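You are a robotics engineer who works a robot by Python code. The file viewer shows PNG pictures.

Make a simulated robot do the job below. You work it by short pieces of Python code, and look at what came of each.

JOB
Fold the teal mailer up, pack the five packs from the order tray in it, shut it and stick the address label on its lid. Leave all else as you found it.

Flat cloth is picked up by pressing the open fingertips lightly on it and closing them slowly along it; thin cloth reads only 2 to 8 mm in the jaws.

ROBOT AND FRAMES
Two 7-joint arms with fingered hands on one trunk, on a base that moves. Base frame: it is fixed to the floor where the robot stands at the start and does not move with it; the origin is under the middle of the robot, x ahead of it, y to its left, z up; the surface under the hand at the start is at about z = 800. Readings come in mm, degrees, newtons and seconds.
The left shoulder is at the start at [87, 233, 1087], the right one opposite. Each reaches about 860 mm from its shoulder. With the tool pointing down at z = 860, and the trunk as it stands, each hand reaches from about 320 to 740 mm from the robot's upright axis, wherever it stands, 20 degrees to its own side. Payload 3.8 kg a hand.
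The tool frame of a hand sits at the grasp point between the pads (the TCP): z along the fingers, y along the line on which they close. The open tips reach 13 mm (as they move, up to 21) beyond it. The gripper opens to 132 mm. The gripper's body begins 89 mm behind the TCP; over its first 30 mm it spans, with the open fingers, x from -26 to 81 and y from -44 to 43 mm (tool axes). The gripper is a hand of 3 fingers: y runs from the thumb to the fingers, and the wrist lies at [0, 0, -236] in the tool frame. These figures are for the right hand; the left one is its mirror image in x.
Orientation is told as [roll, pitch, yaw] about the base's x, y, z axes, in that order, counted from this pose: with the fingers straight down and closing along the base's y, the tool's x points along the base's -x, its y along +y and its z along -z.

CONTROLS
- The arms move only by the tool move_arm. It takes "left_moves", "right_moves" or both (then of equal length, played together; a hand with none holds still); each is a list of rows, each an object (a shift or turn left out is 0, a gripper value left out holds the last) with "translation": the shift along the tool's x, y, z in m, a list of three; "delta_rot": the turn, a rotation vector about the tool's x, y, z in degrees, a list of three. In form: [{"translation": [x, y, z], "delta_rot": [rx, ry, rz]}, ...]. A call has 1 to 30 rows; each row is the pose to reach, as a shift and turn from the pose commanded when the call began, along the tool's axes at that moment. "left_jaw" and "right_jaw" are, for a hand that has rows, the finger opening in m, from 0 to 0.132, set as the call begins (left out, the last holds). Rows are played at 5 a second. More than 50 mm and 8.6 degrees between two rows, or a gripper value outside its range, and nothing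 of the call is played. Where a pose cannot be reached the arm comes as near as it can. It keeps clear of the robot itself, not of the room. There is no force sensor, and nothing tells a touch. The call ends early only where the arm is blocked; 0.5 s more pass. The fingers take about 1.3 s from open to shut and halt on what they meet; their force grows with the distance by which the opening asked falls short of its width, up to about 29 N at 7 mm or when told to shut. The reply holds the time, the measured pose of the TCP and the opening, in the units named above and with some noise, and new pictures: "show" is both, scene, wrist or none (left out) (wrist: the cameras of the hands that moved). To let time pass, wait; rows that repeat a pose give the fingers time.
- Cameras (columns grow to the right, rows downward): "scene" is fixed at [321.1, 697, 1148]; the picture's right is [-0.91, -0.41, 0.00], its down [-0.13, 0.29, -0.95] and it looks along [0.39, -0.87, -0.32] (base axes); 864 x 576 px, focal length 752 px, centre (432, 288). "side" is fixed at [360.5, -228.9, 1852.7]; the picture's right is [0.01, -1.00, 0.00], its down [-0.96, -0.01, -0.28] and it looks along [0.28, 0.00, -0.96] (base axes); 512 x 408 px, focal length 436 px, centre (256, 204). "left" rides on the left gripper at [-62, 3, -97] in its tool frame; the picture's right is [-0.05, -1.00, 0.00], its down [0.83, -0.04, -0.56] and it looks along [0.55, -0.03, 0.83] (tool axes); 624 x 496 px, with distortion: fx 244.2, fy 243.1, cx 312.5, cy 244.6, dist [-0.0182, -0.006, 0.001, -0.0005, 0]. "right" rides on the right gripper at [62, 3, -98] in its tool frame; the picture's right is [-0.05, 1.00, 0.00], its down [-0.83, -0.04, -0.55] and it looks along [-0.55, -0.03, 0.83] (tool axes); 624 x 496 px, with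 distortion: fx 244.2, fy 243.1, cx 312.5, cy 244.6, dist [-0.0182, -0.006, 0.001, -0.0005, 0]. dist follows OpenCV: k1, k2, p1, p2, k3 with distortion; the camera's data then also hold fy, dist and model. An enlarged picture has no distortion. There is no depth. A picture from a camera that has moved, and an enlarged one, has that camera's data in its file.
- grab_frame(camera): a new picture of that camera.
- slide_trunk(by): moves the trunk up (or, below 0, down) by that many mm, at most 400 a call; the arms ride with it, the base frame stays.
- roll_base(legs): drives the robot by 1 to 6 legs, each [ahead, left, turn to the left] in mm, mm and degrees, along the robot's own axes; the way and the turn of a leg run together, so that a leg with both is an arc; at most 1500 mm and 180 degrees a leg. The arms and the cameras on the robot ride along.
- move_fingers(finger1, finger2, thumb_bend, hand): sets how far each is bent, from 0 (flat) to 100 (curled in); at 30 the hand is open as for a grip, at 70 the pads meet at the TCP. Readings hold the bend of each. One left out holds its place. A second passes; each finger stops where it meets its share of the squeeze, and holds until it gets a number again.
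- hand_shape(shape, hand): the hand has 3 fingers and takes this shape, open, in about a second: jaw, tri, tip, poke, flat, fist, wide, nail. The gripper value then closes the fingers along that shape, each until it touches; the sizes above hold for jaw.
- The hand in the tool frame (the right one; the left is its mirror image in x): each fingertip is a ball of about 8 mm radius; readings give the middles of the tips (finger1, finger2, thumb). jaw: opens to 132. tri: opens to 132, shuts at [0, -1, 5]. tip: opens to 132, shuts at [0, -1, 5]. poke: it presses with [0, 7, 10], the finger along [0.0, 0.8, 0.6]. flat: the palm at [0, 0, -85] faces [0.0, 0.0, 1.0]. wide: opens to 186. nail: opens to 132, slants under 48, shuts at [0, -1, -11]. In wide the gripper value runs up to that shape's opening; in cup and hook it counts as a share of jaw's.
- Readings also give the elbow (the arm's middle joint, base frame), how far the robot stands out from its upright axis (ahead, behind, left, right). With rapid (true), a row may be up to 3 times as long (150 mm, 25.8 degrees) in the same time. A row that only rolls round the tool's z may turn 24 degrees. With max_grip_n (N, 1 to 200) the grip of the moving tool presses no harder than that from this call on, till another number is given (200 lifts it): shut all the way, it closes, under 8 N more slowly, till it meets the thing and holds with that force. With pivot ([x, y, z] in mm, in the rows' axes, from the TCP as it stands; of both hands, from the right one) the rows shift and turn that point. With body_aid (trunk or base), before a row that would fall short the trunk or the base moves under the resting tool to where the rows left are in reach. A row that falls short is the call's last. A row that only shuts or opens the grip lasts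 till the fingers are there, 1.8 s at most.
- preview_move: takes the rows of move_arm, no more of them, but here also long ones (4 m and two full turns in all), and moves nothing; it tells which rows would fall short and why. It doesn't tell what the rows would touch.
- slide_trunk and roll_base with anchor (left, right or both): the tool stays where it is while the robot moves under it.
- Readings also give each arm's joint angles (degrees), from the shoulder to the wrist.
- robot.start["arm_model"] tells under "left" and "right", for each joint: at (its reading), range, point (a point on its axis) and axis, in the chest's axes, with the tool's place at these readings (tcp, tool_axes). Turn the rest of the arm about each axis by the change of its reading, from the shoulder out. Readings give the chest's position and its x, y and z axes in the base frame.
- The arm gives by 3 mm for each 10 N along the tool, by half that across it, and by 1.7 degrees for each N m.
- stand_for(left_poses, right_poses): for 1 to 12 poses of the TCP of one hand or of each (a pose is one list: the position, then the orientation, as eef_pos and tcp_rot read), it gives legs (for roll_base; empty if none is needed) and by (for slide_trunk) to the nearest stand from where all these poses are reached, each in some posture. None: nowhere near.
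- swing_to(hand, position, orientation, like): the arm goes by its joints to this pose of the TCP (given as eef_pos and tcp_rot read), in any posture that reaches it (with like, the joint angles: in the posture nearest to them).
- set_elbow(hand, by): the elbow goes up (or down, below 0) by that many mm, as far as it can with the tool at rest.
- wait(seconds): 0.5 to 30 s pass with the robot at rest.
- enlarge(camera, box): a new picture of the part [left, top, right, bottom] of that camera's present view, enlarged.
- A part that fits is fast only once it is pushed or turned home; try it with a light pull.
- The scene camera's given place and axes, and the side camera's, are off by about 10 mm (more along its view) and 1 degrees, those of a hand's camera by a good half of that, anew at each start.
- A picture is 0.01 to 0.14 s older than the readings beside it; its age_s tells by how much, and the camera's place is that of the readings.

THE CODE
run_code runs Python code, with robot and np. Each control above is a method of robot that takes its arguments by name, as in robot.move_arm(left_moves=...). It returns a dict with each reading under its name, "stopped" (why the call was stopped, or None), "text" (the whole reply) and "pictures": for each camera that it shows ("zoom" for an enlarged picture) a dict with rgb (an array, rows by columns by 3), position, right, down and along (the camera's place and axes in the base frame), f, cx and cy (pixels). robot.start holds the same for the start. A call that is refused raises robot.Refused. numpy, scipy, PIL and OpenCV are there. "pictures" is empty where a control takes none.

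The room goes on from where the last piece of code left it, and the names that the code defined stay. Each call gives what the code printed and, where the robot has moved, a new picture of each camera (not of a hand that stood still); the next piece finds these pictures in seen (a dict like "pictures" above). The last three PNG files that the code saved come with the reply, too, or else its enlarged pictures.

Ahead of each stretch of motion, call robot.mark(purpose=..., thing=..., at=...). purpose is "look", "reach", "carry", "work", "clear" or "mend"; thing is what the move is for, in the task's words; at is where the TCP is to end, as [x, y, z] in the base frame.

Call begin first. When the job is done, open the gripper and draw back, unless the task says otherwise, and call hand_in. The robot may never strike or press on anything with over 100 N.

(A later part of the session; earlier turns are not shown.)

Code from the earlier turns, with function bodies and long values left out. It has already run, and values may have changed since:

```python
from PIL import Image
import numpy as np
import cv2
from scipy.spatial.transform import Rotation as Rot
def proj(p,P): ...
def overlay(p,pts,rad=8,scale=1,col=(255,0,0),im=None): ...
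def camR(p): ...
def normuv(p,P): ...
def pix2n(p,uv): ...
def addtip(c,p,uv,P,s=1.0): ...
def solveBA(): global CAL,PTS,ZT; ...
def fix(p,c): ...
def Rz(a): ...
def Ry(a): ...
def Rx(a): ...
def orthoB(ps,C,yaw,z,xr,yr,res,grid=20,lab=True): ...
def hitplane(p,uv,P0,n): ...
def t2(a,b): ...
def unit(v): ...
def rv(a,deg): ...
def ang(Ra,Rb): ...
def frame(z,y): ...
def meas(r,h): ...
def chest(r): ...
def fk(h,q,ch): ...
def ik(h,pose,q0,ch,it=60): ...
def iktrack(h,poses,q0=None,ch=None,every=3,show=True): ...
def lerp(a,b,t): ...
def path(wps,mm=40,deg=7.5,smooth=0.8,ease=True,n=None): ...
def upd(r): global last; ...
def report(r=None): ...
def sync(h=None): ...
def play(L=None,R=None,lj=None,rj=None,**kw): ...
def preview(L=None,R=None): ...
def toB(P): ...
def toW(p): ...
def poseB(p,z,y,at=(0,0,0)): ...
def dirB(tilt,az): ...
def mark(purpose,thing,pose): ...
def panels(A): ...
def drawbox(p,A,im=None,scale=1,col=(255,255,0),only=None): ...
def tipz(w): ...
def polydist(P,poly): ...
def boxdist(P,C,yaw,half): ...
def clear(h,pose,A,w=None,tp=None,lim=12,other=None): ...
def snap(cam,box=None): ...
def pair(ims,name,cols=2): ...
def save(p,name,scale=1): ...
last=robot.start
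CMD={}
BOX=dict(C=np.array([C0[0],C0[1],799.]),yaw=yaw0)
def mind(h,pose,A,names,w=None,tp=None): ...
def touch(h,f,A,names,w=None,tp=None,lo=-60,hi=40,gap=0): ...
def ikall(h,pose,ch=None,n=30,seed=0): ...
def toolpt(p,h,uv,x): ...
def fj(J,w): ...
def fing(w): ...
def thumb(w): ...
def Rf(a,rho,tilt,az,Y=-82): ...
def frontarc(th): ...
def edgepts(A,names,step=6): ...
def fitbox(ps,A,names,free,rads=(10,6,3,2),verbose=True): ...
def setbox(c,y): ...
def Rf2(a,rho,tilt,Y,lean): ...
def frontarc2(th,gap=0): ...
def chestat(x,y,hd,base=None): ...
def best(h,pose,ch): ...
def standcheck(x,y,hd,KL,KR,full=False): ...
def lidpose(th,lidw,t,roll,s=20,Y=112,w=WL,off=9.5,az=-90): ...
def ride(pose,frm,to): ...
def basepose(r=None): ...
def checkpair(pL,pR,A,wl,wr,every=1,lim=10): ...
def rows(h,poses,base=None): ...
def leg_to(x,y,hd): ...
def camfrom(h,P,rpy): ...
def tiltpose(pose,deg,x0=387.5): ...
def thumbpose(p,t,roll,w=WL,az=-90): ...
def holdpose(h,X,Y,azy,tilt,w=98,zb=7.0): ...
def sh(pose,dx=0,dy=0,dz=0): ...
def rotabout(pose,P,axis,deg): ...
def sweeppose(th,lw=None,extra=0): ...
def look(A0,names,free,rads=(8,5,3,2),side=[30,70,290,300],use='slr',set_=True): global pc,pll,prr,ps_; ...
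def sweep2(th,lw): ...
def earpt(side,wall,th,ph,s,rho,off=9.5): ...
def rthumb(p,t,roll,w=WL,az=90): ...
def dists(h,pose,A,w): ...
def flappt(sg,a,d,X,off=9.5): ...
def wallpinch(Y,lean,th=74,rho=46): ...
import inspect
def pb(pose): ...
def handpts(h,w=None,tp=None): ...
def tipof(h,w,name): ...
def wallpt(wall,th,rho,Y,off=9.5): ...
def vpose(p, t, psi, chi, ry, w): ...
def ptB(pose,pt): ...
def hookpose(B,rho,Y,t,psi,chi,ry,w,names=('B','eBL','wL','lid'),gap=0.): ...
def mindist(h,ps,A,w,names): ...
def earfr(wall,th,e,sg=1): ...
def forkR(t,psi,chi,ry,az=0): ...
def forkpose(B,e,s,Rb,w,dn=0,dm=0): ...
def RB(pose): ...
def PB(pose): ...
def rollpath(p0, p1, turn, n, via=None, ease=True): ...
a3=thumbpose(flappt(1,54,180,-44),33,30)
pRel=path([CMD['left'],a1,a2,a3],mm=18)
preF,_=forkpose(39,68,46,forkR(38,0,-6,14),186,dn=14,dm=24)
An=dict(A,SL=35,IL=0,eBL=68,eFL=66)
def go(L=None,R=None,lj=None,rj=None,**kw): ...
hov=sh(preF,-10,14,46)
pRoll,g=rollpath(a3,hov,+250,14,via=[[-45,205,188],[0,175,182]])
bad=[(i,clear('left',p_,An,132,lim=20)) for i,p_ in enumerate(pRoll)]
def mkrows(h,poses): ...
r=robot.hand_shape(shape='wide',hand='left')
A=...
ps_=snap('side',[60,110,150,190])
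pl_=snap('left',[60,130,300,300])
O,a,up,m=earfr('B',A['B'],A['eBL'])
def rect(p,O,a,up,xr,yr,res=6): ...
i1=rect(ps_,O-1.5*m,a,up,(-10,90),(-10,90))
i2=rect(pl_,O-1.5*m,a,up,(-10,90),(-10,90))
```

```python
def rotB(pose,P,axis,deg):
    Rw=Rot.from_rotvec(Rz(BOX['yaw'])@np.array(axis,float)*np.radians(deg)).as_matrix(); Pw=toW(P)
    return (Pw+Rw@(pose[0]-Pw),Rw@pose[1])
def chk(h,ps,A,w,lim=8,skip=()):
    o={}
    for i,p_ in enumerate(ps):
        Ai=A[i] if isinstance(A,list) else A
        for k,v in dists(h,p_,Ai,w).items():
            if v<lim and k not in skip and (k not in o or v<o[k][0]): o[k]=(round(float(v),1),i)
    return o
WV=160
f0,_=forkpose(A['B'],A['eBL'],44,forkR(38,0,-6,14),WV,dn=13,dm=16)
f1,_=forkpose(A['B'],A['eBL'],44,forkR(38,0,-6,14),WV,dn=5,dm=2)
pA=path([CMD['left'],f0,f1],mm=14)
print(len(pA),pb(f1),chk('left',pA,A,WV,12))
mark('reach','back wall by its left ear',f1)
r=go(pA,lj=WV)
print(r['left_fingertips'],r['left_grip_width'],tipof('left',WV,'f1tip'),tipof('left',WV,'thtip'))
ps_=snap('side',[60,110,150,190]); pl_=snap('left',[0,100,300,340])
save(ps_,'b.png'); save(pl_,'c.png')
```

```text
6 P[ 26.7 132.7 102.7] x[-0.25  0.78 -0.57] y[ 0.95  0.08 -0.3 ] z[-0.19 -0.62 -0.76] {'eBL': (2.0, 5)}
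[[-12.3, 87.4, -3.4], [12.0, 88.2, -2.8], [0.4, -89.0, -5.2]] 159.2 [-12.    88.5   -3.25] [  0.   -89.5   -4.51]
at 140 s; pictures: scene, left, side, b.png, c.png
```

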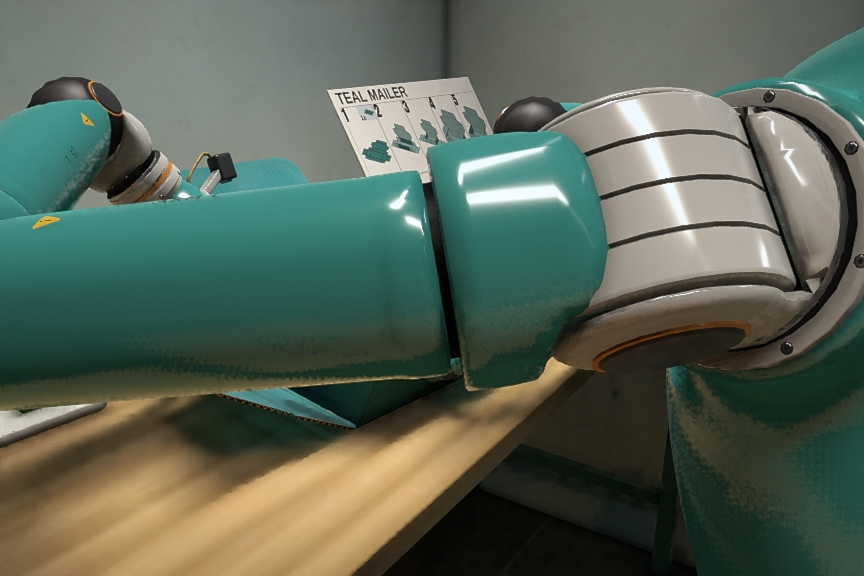

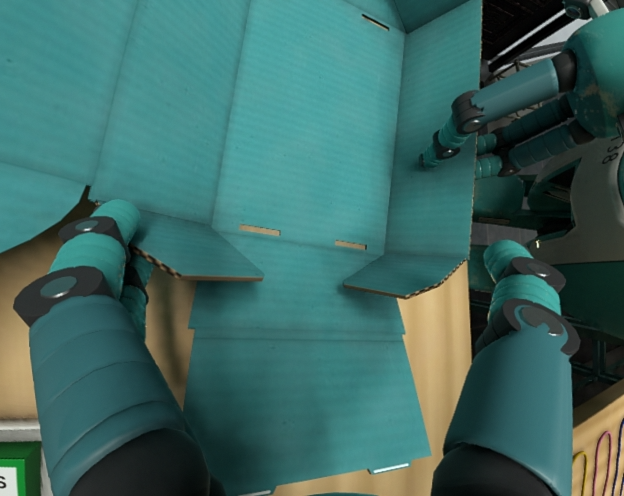

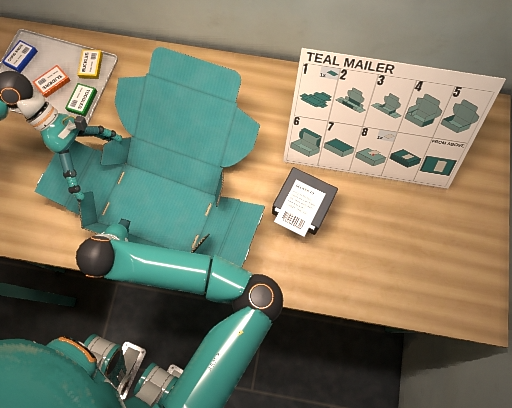

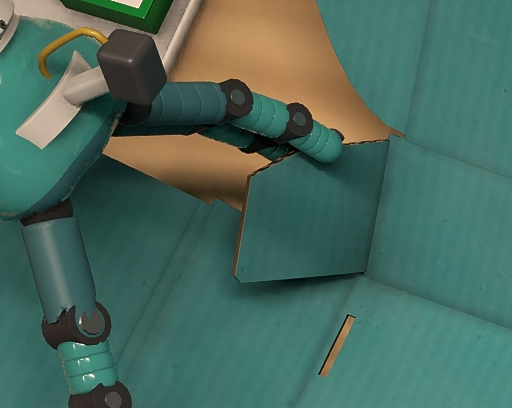

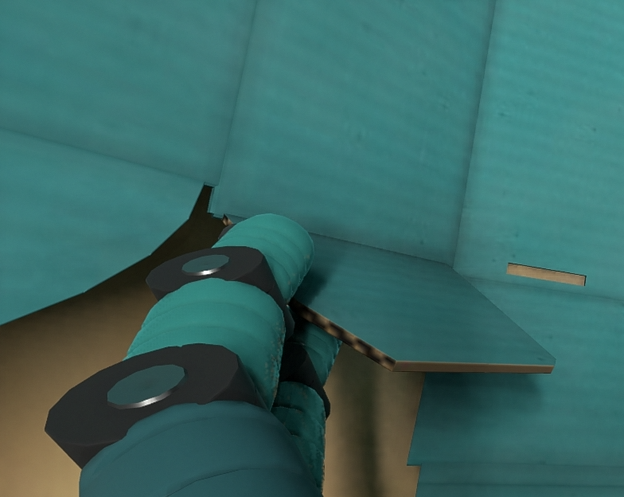

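```python
R0p=CMD['right']
keys=[(40.5,68,(38,0,-6,14),0,65),(50,72,(38,-2,-6,13),0,68),(62,78,(38,-4,-6,11),0,73),(72,83,(38,-5,-6,8),0,77),(77,86,(38,-6,-6,4),0,78),(79,87,(38,-8,-6,0),0,78)]
def interp_keys(keys,n):
    K=np.array([[k[0],k[1],*k[2],k[3],k[4]] for k in keys],float); u=np.linspace(0,len(K)-1,n)
    return np.array([np.interp(u,np.arange(len(K)),K[:,j]) for j in range(K.shape[1])]).T
KK=interp_keys(keys,13)
pL=[forkpose(k[0],k[1],44,forkR(*k[2:6]),WV,dn=k[6])[0] for k in KK]
pR=[rotB(R0p,[-82,0,1.5],[0,1,0],(k[7]-64.5)) for k in KK]
As=[dict(A,B=k[0],eBL=k[1],F=k[7]) for k in KK]
print(chk('left',pL,As,WV,12)); print([ptB(p_,tipof('left',WV,'thtip')).round(0).tolist() for p_ in pL[6:]])
print(pb(pR[-1]),chk('right',pR,As,0,12))
def handgap(pl,wl,pr,wr):
    a,_=handpts('left',wl); b,_=handpts('right',wr)
    Aw=a[:,:3]@pl[1].T+pl[0]; Bw=b[:,:3]@pr[1].T+pr[0]
    return (np.linalg.norm(Aw[:,None]-Bw[None],axis=2)-a[:,3][:,None]-b[:,3][None]).min()
print([round(handgap(a,WV,b,0)) for a,b in zip(pL,pR)])
print(preview(pL,pR)[:200])
```

```text
{'eBL': (-0.0, 12), 'F': (10.7, 12)}
[[-106.0, 108.0, 112.0], [-113.0, 106.0, 106.0], [-117.0, 104.0, 100.0], [-120.0, 102.0, 92.0], [-122.0, 100.0, 85.0], [-123.0, 98.0, 78.0], [-124.0, 96.0, 70.0]]
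P[-88.9  31.7  49. ] x[ 0.04 -0.98 -0.21] y[-1.   -0.03 -0.08] z[ 0.07  0.22 -0.97] {'F': (-4.1, 0)}
[86, 84, 77, 71, 65, 63, 64, 59, 54, 50, 46, 42, 39]
every row is in reach
left fingertips at the last pose, as now bent (base frame): [[753.0, 104.0, 883.0], [756.0, 123.0, 868.0], [581.0, 146.0, 869.0]]
right fingertips at the last pose, as now bent (base frame): [[581.0, 66.0, 840.0], [588.0, 89.0, 844.0], [598.0, 73.0, 843.0]]
every row is in reach
left fingertips at the last pose, as now bent (base frame): [[753.0, 104.0, 883.0], [756.0, 123.0, 868.0], [581.0, 146.0, 869.0]]
right fingertips at the last pose, as now bent (
at 140 s; pictures: scene, side
```

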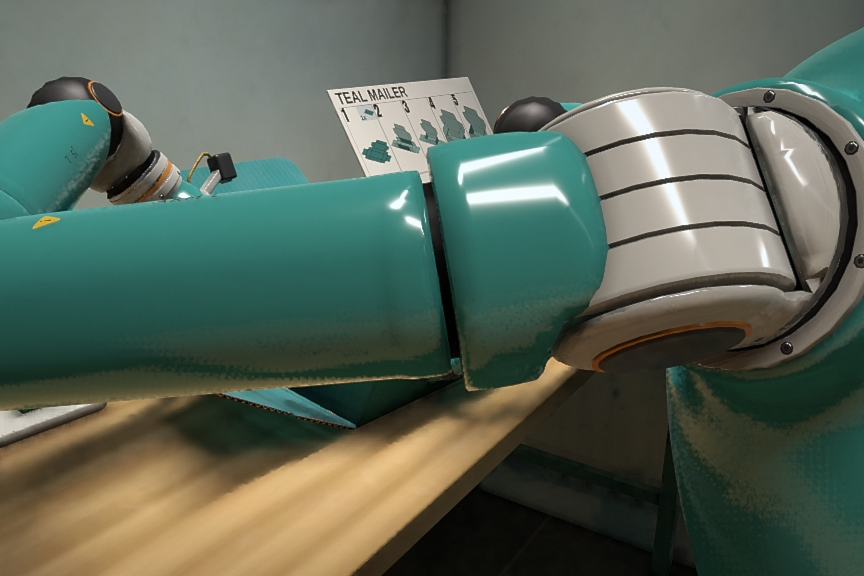

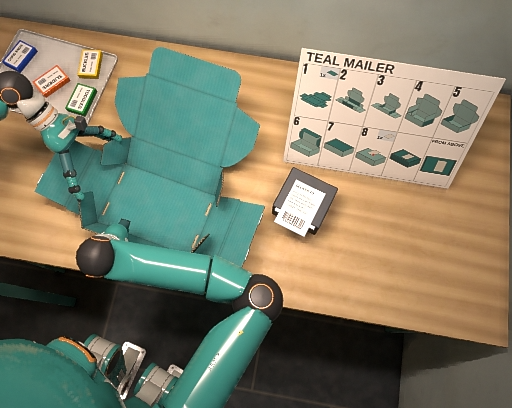

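```python
mark('work','back and front walls of the mailer',pL[-1])
r=go(pL,pR)
print(r['left_fingertips'],pb(meas(r,'left')),pb(CMD['left']))
ALLN=['base','F','B','lid','tuck','SL','IL','SR','IR','eFL','eBL','eFR','eBR','wL','wR']
A=look(dict(A,B=76,F=77,eBL=86),ALLN,['x','y','yaw','F','B','lid','SL','SR','eFL','eBL'],rads=(14,9,5,3,2),use='slr',side=[10,40,300,300])
```

```text
[[-11.9, 87.4, -3.9], [12.5, 88.2, -4.6], [0.4, -89.0, -5.2]] P[-36.8 110.8  69.8] x[-0.1   0.78 -0.62] y[0.98 0.17 0.05] z[ 0.14 -0.61 -0.78] P[-35.1 108.7  70.5] x[-0.1   0.77 -0.62] y[0.98 0.17 0.04] z[ 0.14 -0.61 -0.78]
fit [665.5  15.4 799. ] -18.71 {'F': 78.2, 'B': 71.9, 'lid': -2.8, 'eBL': 87.8, 'eFL': 66.8, 'eBR': 73.0, 'eFR': 74.0, 'SR': 32.0, 'SL': 30.8, 'IL': 0.0} inl 455 of 521
at 143 s; pictures: scene, right, left, side, a.png, b.png
```

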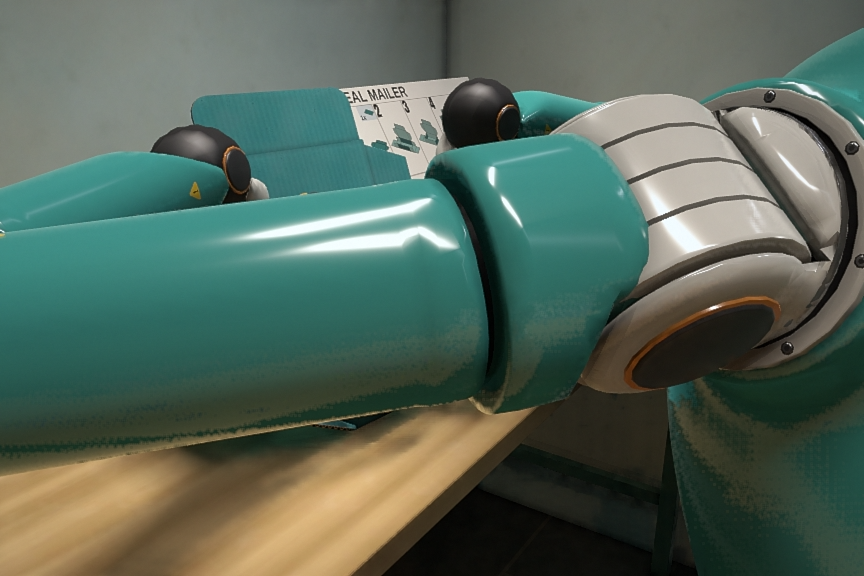

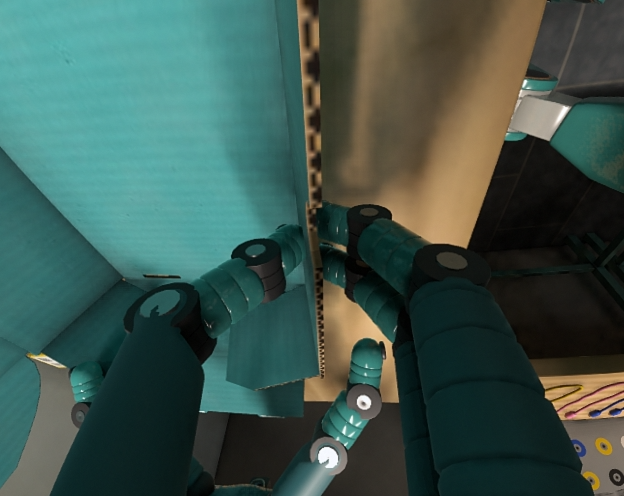

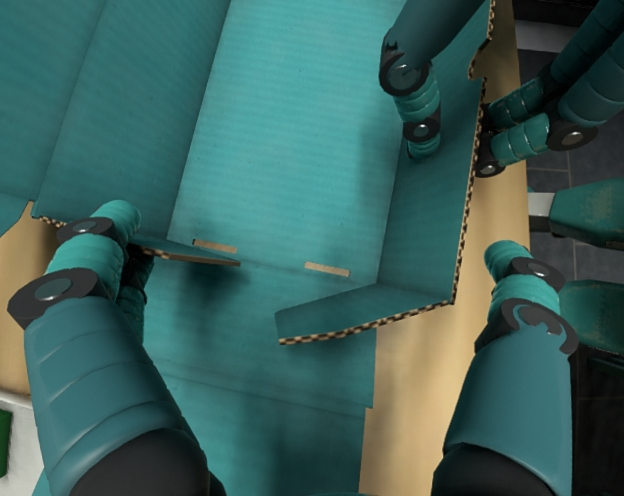

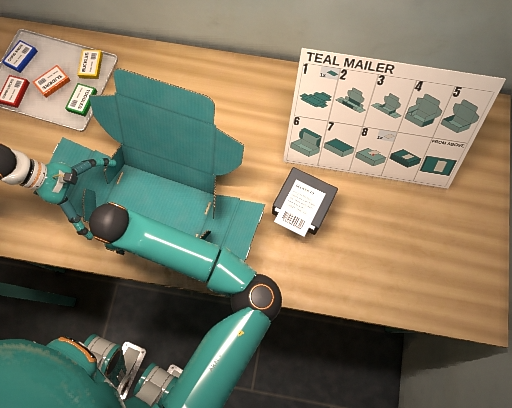

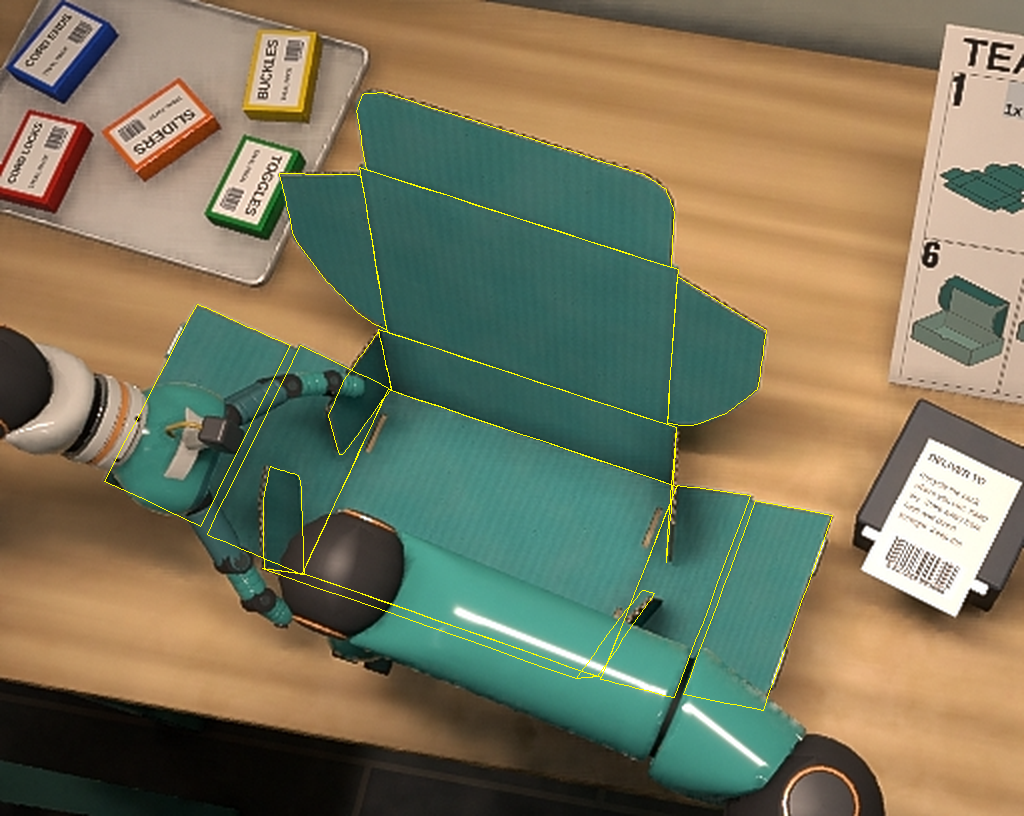

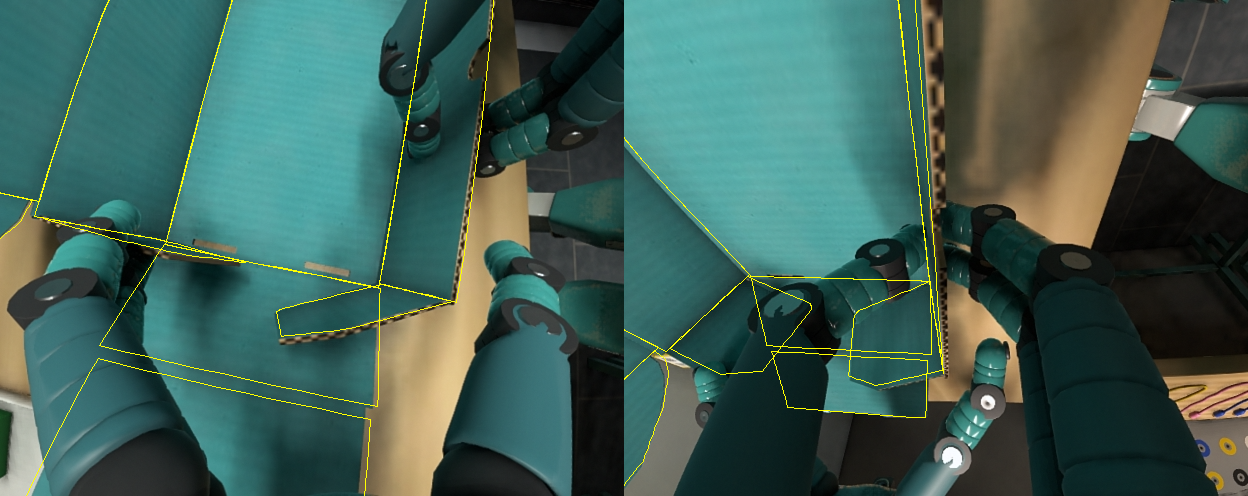

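```python
def forkstate(pose,w,A):
    O,a,up,m=earfr('B',A['B'],A['eBL']); o={}
    for k in ('f1tip','f2tip'):
        p=ptB(pose,tipof('left',w,k))-O; o[k]=np.array([p@a,p@up,p@m]).round(1)
    o['th']=ptB(pose,tipof('left',w,'thtip')).round(1)
    return o
print('meas',forkstate(meas(last,'left'),WV,A)); print('cmd',forkstate(CMD['left'],WV,A))
# real link shape in wide: from the right camera and the side camera
pr_=snap('right',[300,320,420,496]); ps_=snap('side',[40,130,140,260])
Pm=meas(last,'left'); hp,hn=handpts('left',WV); Wp=hp[:,:3]@Pm[1].T+Pm[0]
sel=[i for i,k in enumerate(hn) if k in('thtip','f1tip','f2tip') or (k in('thm','f1m','thp','f1p') and hn[i-1]!=k)]
for p,nm in ((pr_,'b.png'),(ps_,'c.png')):
    im=p['rgb'].copy()
    for i in sel:
        u=np.array(proj(p,Wp[i:i+1])).reshape(2); d=(Wp[i]-p['position'])@p['along']
        cv2.circle(im,(int(u[0]),int(u[1])),int(hp[i,3]*p['f']/d),(255,255,0),1)
    Image.fromarray(im).resize((im.shape[1]*3//2,im.shape[0]*3//2)).save(nm)
```

```text
meas {'f1tip': array([52.8, 69.6, -9.5]), 'f2tip': array([50.9, 54.7,  9.3]), 'th': array([-123.8,   98.6,   68.9])}
cmd {'f1tip': array([ 51.2,  70.4, -11.7]), 'f2tip': array([49.3, 55.5,  7. ]), 'th': array([-122.2,   96.7,   70. ])}
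at 143 s; pictures: b.png, c.png
```

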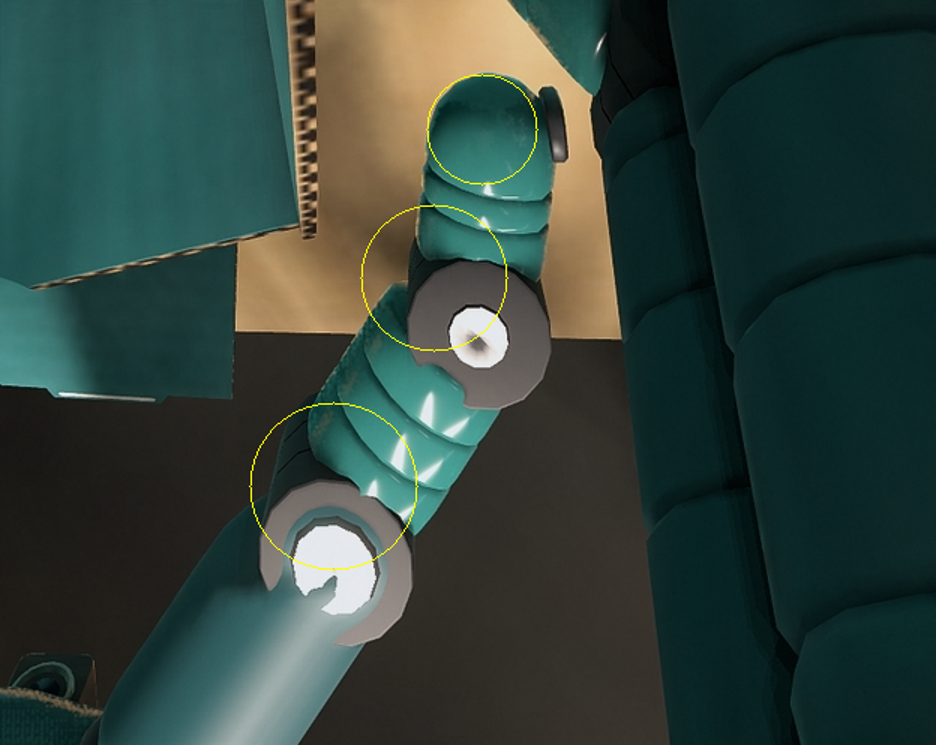

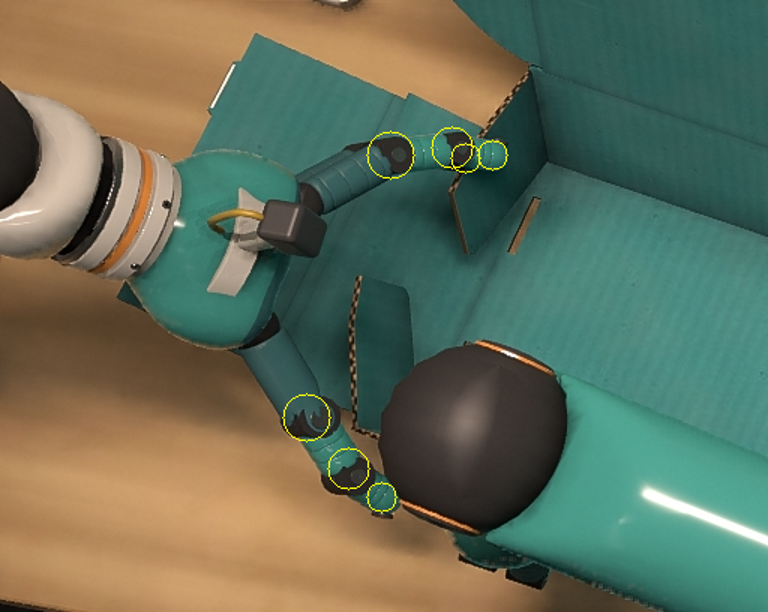

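```python
print(last['left_bend'],last['left_fingertips'])
REL=np.array([51.0,70.4,-11.5])
def forkpose2(B,e,Rb,rel=None,w=WV):
    rel=REL if rel is None else rel
    O,a,up,m=earfr('B',B,e)
    return poseB(O+rel[0]*a+rel[1]*up+rel[2]*m,Rb[:,2],Rb[:,1],at=tipof('left',w,'f1tip'))
def thumb_y(b): return -75+(b-30)*66/40
Rc=RB(CMD['left'])
for B,Rb in ((78,Rc),(78,forkR(38,-6,-6,0)),(78,forkR(38,-5,-6,0)),(90,forkR(38,-5,-7,0)),(90,forkR(38,-4,-8,1)),(90,forkR(38,-3,-9,2))):
    ps=forkpose2(B,89,Rb)
    F=B
    # thumb place that touches the wall
    for y in np.arange(-89,-20,0.5):
        z=4 if y>-75 else 4-(-75-y)*0.65
        p=ptB(ps,[0,y,z]); t=np.radians(F); off=-(p[0]+82)*np.sin(t)-(p[2]-1.5)*np.cos(t)
        if off<9: break
    print(B,pb(ps),'thumb y',y,'bend %.1f'%(30+(y+75)*40/66),p.round(1))
```

```text
[18.0, 17.0, 8.0] [[-11.9, 87.4, -3.9], [12.5, 88.2, -4.6], [0.4, -89.0, -5.2]]
78 P[-41.5 106.5  67. ] x[-0.09  0.78 -0.62] y[0.99 0.15 0.04] z[ 0.13 -0.61 -0.78] thumb y -63.5 bend 37.0 [-103.7   94.5   61.1]
78 P[-41.9 106.8  69.5] x[-0.1   0.78 -0.62] y[0.99 0.15 0.02] z[ 0.1  -0.61 -0.78] thumb y -63.5 bend 37.0 [-104.3   95.    65.2]
78 P[-42.1 107.7  70.7] x[-0.1   0.78 -0.62] y[0.99 0.14 0.  ] z[ 0.09 -0.61 -0.79] thumb y -64.0 bend 36.7 [-105.1   96.6   67.3]
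90 P[-57.9 106.5  62.5] x[-0.12  0.78 -0.62] y[ 0.99  0.15 -0.01] z[ 0.09 -0.61 -0.79] thumb y -33.5 bend 55.2 [-90.6  99.   59.6]
90 P[-58.2 106.2  66.3] x[-0.15  0.77 -0.61] y[ 0.99  0.15 -0.05] z[ 0.06 -0.61 -0.79] thumb y -33.0 bend 55.5 [-90.5  98.7  64.7]
90 P[-58.3 105.9  70. ] x[-0.18  0.77 -0.61] y[ 0.98  0.16 -0.09] z[ 0.02 -0.61 -0.79] thumb y -33.0 bend 55.5 [-90.7  98.4  69.8]
at 143 s; pictures: none, as the robot has not moved
```

```python
ps=forkpose2(78,89,forkR(38,-7,-6,0))
mark('work','back and front walls of the mailer',ps)
r=go(path([CMD['left'],ps],mm=4,n=3))
r=robot.move_fingers(thumb_bend=37,hand='left'); upd(r)
print(r['left_bend'],r['left_fingertips'],r['left_shape'])
A=look(dict(A,B=78,F=78,eBL=88),ALLN,['x','y','yaw','F','B','lid','SL','SR','eFL','eBL','eFR','eBR'],rads=(10,6,3,2),use='slr',side=[10,40,300,300])
def tipsB(h): 
    p=meas(last,h); return [ptB(p,t).round(1) for t in last[h+'_fingertips']]
print(tipsB('left')); O,a,up,m=earfr('B',A['B'],A['eBL']); print([np.array([(t-O)@a,(t-O)@up,(t-O)@m]).round(1) for t in tipsB('left')[:2]])
```

```text
[18.0, 17.0, 19.0] [[-12.1, 86.9, -3.2], [12.7, 87.6, -1.9], [-0.3, -81.8, -0.1]] fingers
fit [665.8  15.4 799. ] -18.74 {'F': 78.1, 'B': 78.0, 'lid': -2.7, 'eBL': 90.2, 'eFL': 66.9, 'eBR': 72.6, 'eFR': 66.8, 'SR': 32.0, 'SL': 30.7, 'IL': 0.0} inl 457 of 531
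[array([ 45.4, 112.1,  81.3]), array([ 43.7, 130.7,  64.9]), array([-121.9,   92.6,   65.6])]
[array([ 52.4,  70.5, -10.7]), array([50.6, 54.1,  7.9])]
at 145 s; pictures: scene, left, side, a.png, b.png
```

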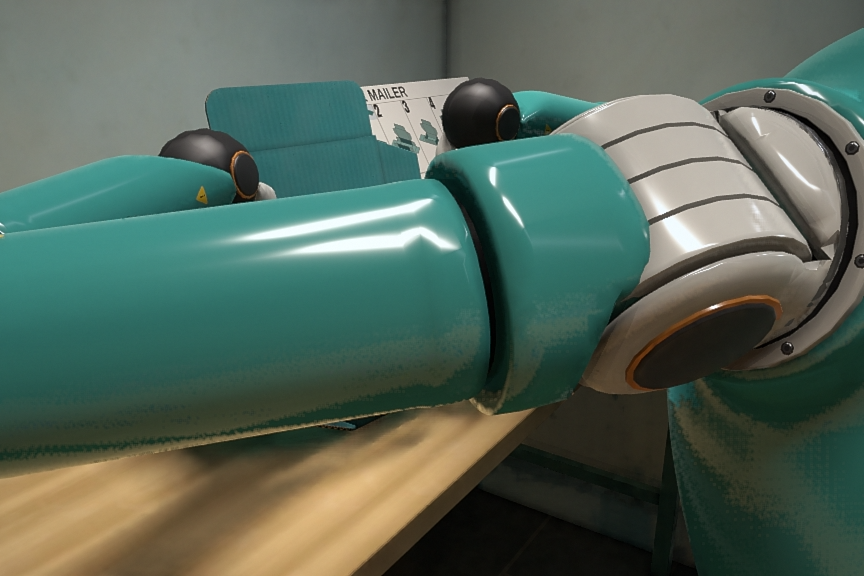

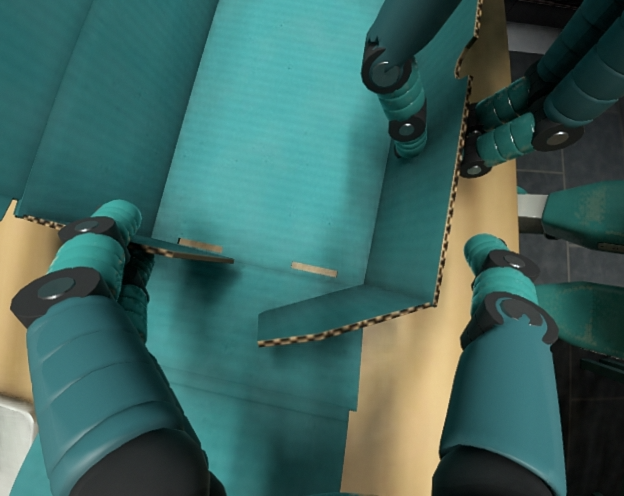

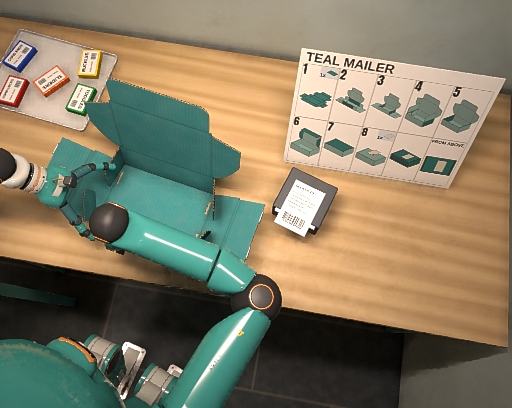

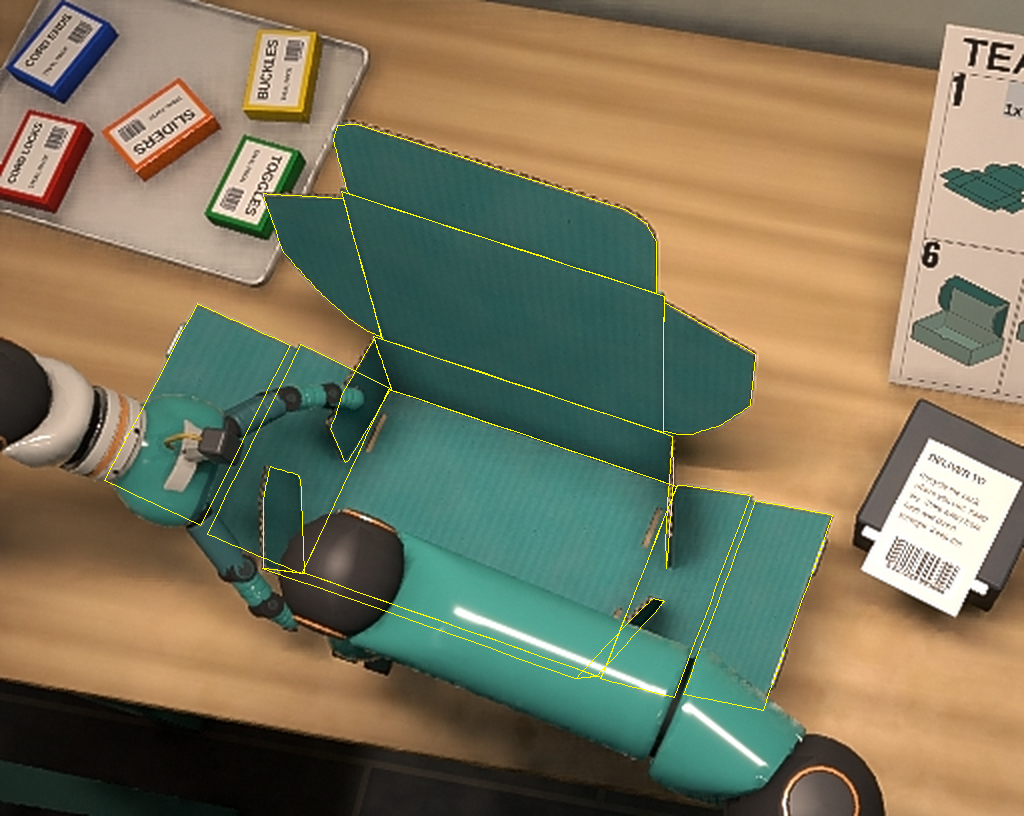

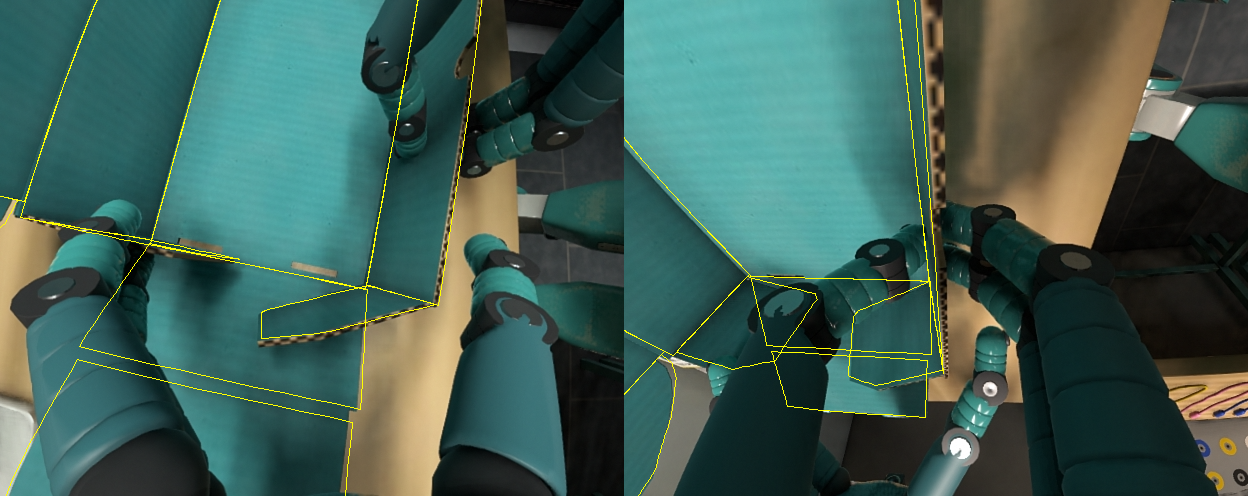

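```python
r=robot.grab_frame(camera='right'); print(r['text'][:900]); print([k for k in r.keys()])
```

```text
taken
['stopped', 'text', 'taken', 'pictures']
at 145 s; pictures: none, as the robot has not moved
```

```python
pr_=snap('right',[280,300,420,496]); 
Pm=meas(last,'left'); im=pr_['rgb'].copy()
for y,z in ((-81.8,0),(-75,4),(-63.5,4)):
    Wp=(Pm[0]+Pm[1]@np.array([0,y,z]))[None]; u=np.array(proj(pr_,Wp)).reshape(2); d=(Wp[0]-pr_['position'])@pr_['along']
    cv2.circle(im,(int(u[0]),int(u[1])),int(8*pr_['f']/d),(255,255,0),1)
Image.fromarray(im).save('a.png')
```

```text
at 145 s; pictures: a.png
```

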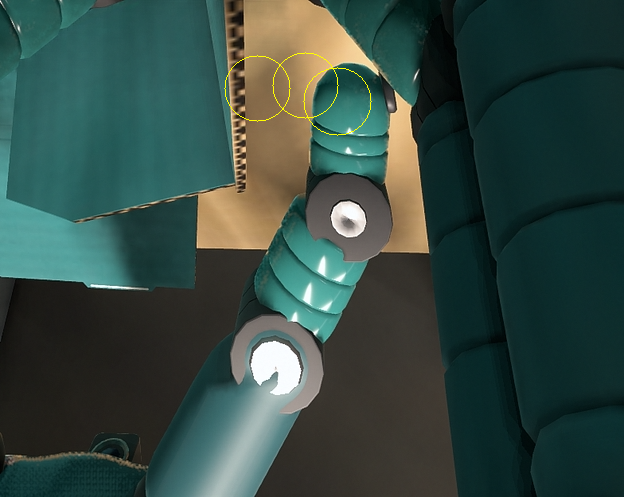

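```python
r=robot.move_fingers(thumb_bend=41,hand='left'); upd(r)
print(r['text'][:700]); print(tipsB('left'))
```

```text
t: 146.3
left_eef_pos: [660.8, 128.8, 867.2]
left_tcp_rot: [2.6, -38.3, -101.2]
left_grip_width: 152.2
left_shape: fingers
left_bend: [18.0, 17.0, 22.0]
left_fingertips: [[-12.1, 86.9, -3.2], [12.7, 87.6, -1.9], [0.4, -79.0, 0.3]]
left_joint angles: [64.5, 81.5, -34.5, 125.6, -84.3, 56.7, -109.2]
left_elbow: [617.4, 567.9, 1032.7]
right_eef_pos: [590.7, 75.2, 846.3]
right_tcp_rot: [-4.7, -12.3, 72.9]
right_grip_width: 0.0
right_shape: jaw
right_bend: [70.0, 70.0, 70.0]
right_fingertips: [[11.7, 8.6, 3.6], [-12.6, 8.5, 4.6], [-0.3, -6.2, 3.9]]
right_joint angles: [102.7, 34.6, -62.9, 109.2, -100.5, 87.6, 86.7]
right_elbow: [428.2, -231.9, 1022.4]
trunk travel left (down, up): [-374.0, 107.0]

[array([ 45.5, 112.1,  81.3]), array([ 43.8, 130.8,  64.9]), array([-119.1,   93.4,   64.9])]
at 146 s; pictures: scene, side
```

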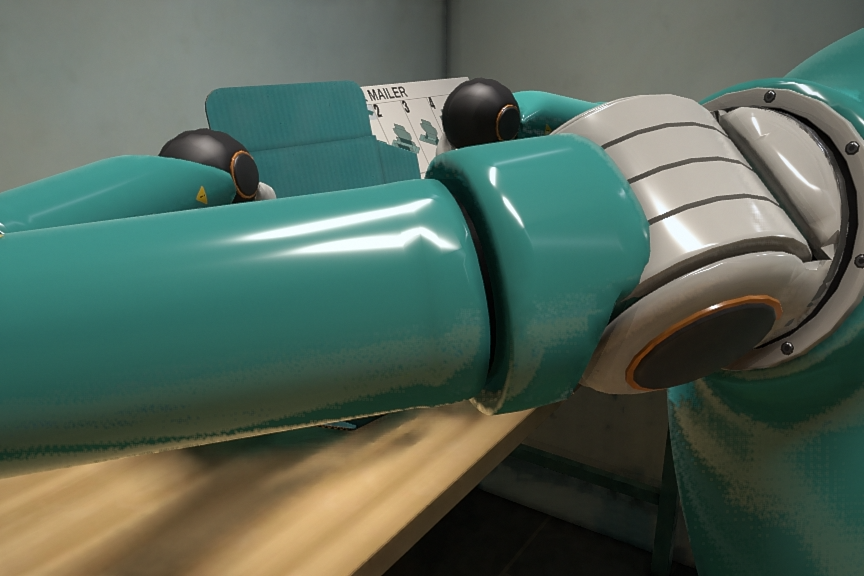

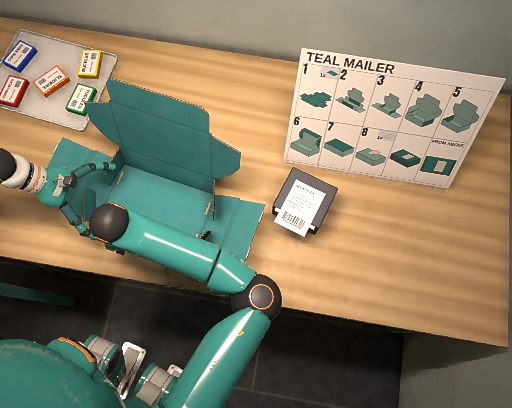

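```python
r=robot.move_fingers(thumb_bend=55,hand='left'); upd(r)
print(r['text'][:260]); print(tipsB('left'))
save(snap('right',[280,300,420,496]),'a.png')
```

```text
t: 147.6
left_eef_pos: [660.8, 128.8, 867.2]
left_tcp_rot: [2.6, -38.3, -101.2]
left_grip_width: 135.5
left_shape: fingers
left_bend: [18.0, 17.0, 31.0]
left_fingertips: [[-12.1, 86.8, -3.1], [12.7, 87.6, -1.9], [-0.3, -61.3, 7.9]]
left_joint angles: [64.5, 81
[array([ 45.4, 112.1,  81.2]), array([ 43.8, 130.8,  64.9]), array([-100.6,   91. ,   60. ])]
at 148 s; pictures: scene, left, side, a.png
```

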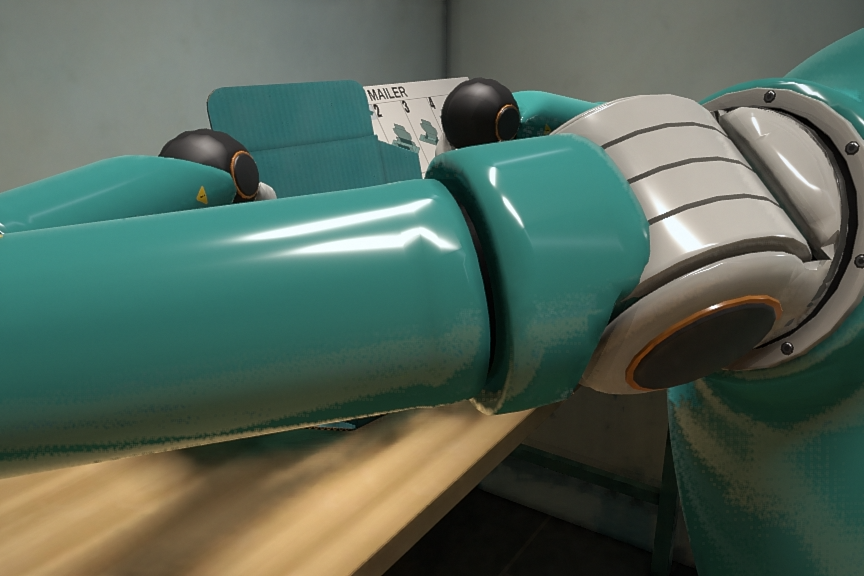

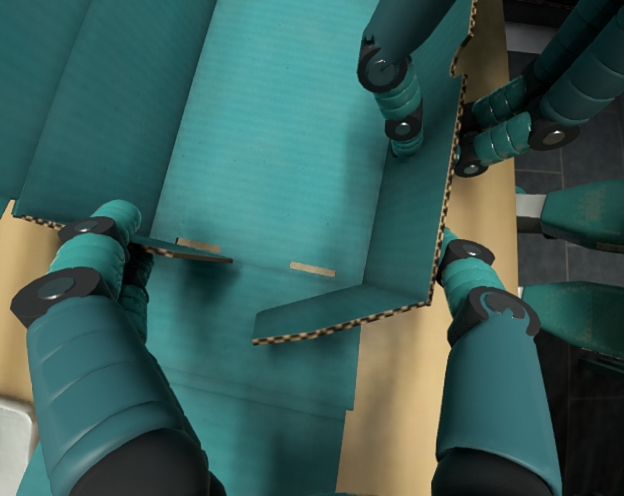

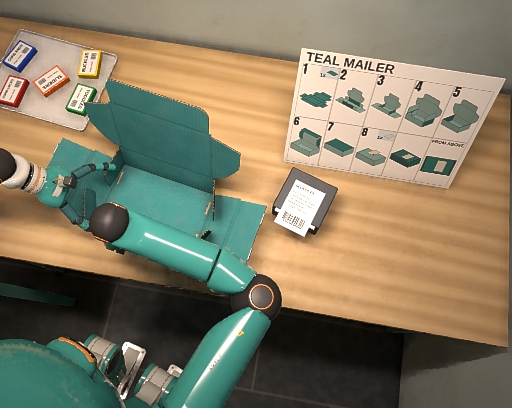

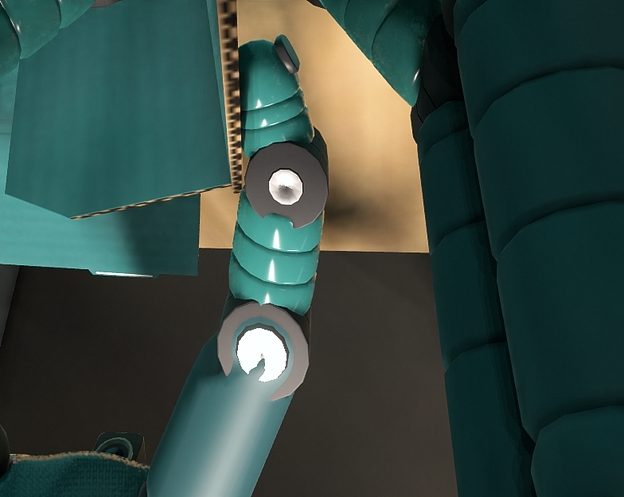

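```python
A=look(A,ALLN,['x','y','yaw','F','B','lid','SL','SR','eFL','eBL','eFR','eBR'],rads=(6,3,2),use='slr',side=[10,40,300,300])
WR=46
def rollR(sg,t,lean):
    t=np.radians(t); l=np.radians(lean)
    z=np.array([0,-sg*np.sin(t),-np.cos(t)]); y=np.array([0,sg*np.cos(t),-np.sin(t)])
    x=np.cross(y,z); R=np.c_[x,y,z]
    return Rot.from_rotvec(y*l*(1 if (np.cross(y,z)[0]>0) else -1)).as_matrix()@R
def rollpose(h,p,t,lean=14,w=WR,at='thtip'):
    sg=1 if h=='left' else -1; R=rollR(sg,t,lean)
    return poseB(p,R[:,2],R[:,1],at=tipof(h,w,at))
def flapcontact(h,a,d,X,t,lean=14,w=WR,gap=0):
    sg=1 if h=='left' else -1; k='L' if sg>0 else 'R'
    Ah=dict(A); Ah['S'+k]=a; Ah['I'+k]=0
    lo,hi=5,40
    for it in range(11):
        m=(lo+hi)/2; ps=rollpose(h,flappt(sg,a,d,X,m),t,lean,w)
        if mindist(h,ps,Ah,w,('S'+k,'I'+k))<gap: lo=m
        else: hi=m
    return ps,m
XR_=-20
for a,d,t in [(32,146,42),(45,143,42),(60,140,40),(75,137,38),(86,134,36)]:
    ps,m=flapcontact('right',a,d,XR_,t)
    print(a,round(m,1),pb(ps),chk('right',[ps],dict(A,SR=a),WR,35,skip=('SR',)),np.round(ik('right',ps,np.array([80,50,-50,110,-90,60,-20.]),chest(last))[0]))
```

```text
fit [665.8  15.3 799. ] -18.82 {'F': 80.4, 'B': 78.8, 'lid': -2.8, 'eBL': 90.4, 'eFL': 66.6, 'eBR': 72.7, 'eFR': 66.3, 'SR': 29.2, 'SL': 28.1, 'IL': 0.0} inl 467 of 547
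32 19.6 P[ -20.8 -286.4   43.2] x[ 0.97 -0.16  0.18] y[ 0.   -0.74 -0.67] z[ 0.24  0.65 -0.72] {'IR': (-0.0, 0), 'table': (7.2, 0)} [ 57.  81. -30. 101. -64.  60. -69.]
45 16.0 P[ -20.8 -264.7   72.3] x[ 0.97 -0.16  0.18] y[ 0.   -0.74 -0.67] z[ 0.24  0.65 -0.72] {'IR': (-0.0, 0)} [ 61.  81. -30. 104. -65.  61. -63.]
60 12.7 P[ -20.8 -233.8   98.3] x[ 0.97 -0.16  0.19] y[-0.   -0.77 -0.64] z[ 0.24  0.62 -0.74] {'IR': (-0.0, 0)} [ 67.  80. -32. 108. -69.  62. -54.]
75 11.5 P[ -20.8 -200.   113.7] x[ 0.97 -0.15  0.19] y[ 0.   -0.79 -0.62] z[ 0.24  0.6  -0.76] {'IR': (0.0, 0)} [ 74.  78. -35. 112. -75.  64. -44.]
86 12.0 P[ -20.8 -175.4  118.2] x[ 0.97 -0.14  0.2 ] y[ 0.   -0.81 -0.59] z[ 0.24  0.57 -0.78] {'IR': (0.0, 0)} [ 78.  75. -38. 113. -79.  66. -38.]
at 148 s; pictures: a.png, b.png
```

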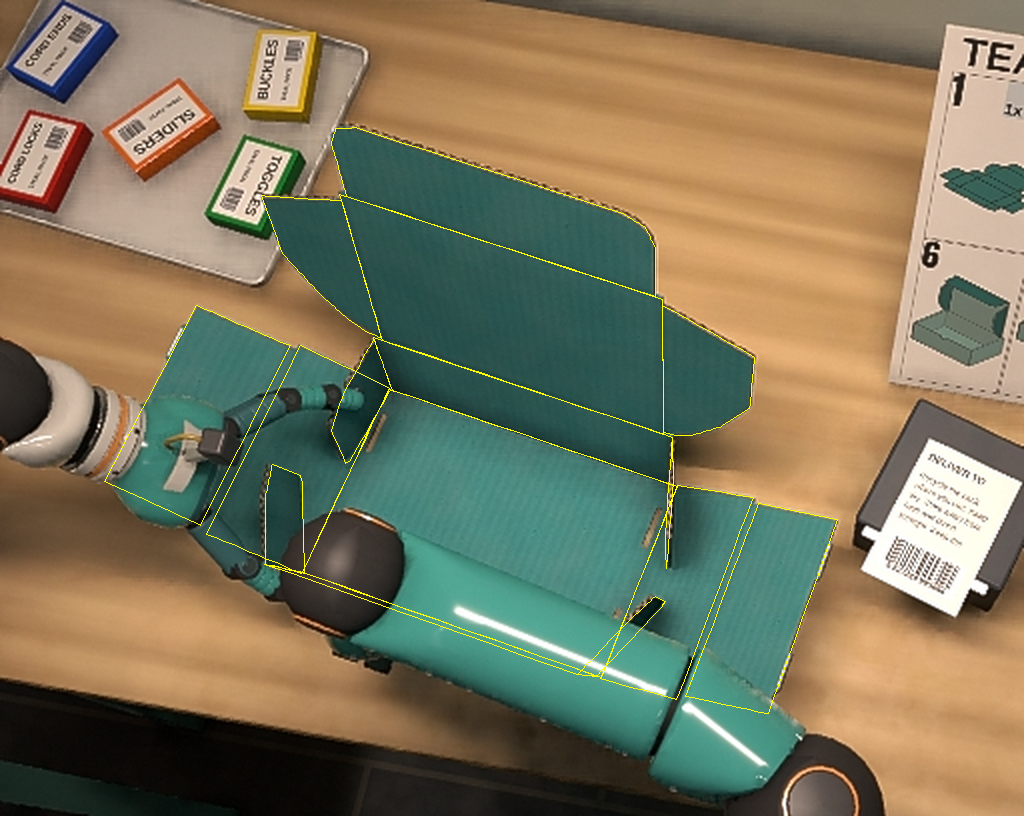

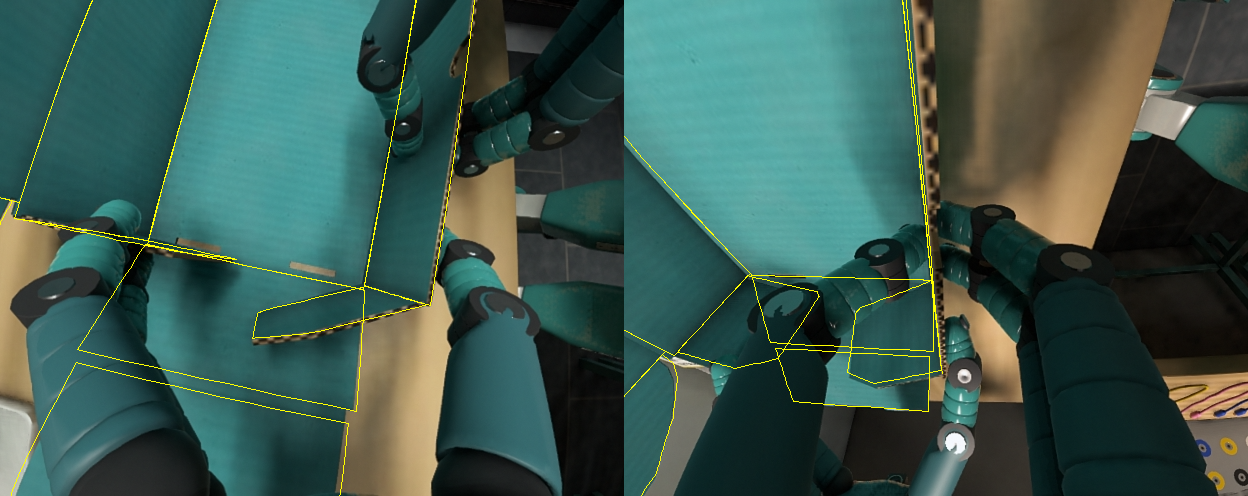

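```python
def along(pose,d): return (pose[0]+pose[1][:,2]*d,pose[1])
c32,m=flapcontact('right',32,150,XR_,40,gap=3)
preR=sh(c32,0,-12,14); 
r0=CMD['right']; r1=along(r0,-26); r2=along(r0,-62); r2=sh(r2,0,-10,0)
pUp=[along(r0,-3),r1,r2]
hovR=sh(c32,-4,-16,62)
pTr,g=rollpath(r2,hovR,-100,11,via=[[-85,-40,150],[-45,-220,185]],ease=False)
print('turn',g)
pR=pUp+pTr+[sh(c32,-1,-15,36),preR,sh(c32,0,-5,3),c32]
Ac=dict(A,F=77,B=82,SR=32)
print(chk('right',pR,Ac,WR,25))
print(max(np.degrees(Rot.from_matrix(a[1].T@b[1]).magnitude()) for a,b in zip([r0]+pR,pR)),max(np.linalg.norm(a[0]-b[0]) for a,b in zip([r0]+pR,pR)))
LB82=forkpose2(82,89,forkR(38,-7,-6,0))
print([round(handgap(CMD['left'],150,b,WR)) for b in pR[:8]])
iktrack('right',pR,every=4)
def pv(L=None,R=None,**kw):
    a={}; n=max(len(L or []),len(R or []))
    if L: a['left_moves']=mkrows('left',list(L)+[L[-1]]*(n-len(L)))
    if R: a['right_moves']=mkrows('right',list(R)+[R[-1]]*(n-len(R)))
    t=robot.preview_move(**a,**kw)['text']; return t.split('\n')[0] if t.startswith('every') else t
print(pv(None,pR))
```

```text
turn -83.8876408288361
{'F': (12.8, 1), 'IR': (3.0, 17), 'table': (10.1, 17)}
8.0631201745692 39.38564064804535
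[37, 39, 66, 89, 115, 142, 167, 196]
r 0 [104.  36. -64. 109. -99.  87.  87.] err 0.0 elbow [ 427. -235. 1036.] wrist [ 558.   30. 1081.]
r 4 [109.  51. -59. 117. -87.  83.  67.] err 0.0 elbow [ 379. -295. 1092.] wrist [ 528.  -44. 1154.]
r 8 [ 94.  75. -46. 119. -77.  75.  13.] err 0.0 elbow [ 252. -367. 1087.] wrist [ 488. -197. 1159.]
r 12 [ 70.  89. -35. 106. -60.  65. -53.] err 0.0 elbow [ 153. -381. 1080.] wrist [ 450. -356. 1108.]
r 16 [ 61.  85. -36. 101. -61.  58. -71.] err 0.0 elbow [ 150. -380. 1043.] wrist [ 449. -379. 1023.]
r 17 [ 61.  84. -37. 101. -62.  58. -70.] err 0.0 elbow [ 152. -380. 1041.] wrist [ 451. -374. 1020.]
every row is in reach
at 148 s; pictures: scene, side
```

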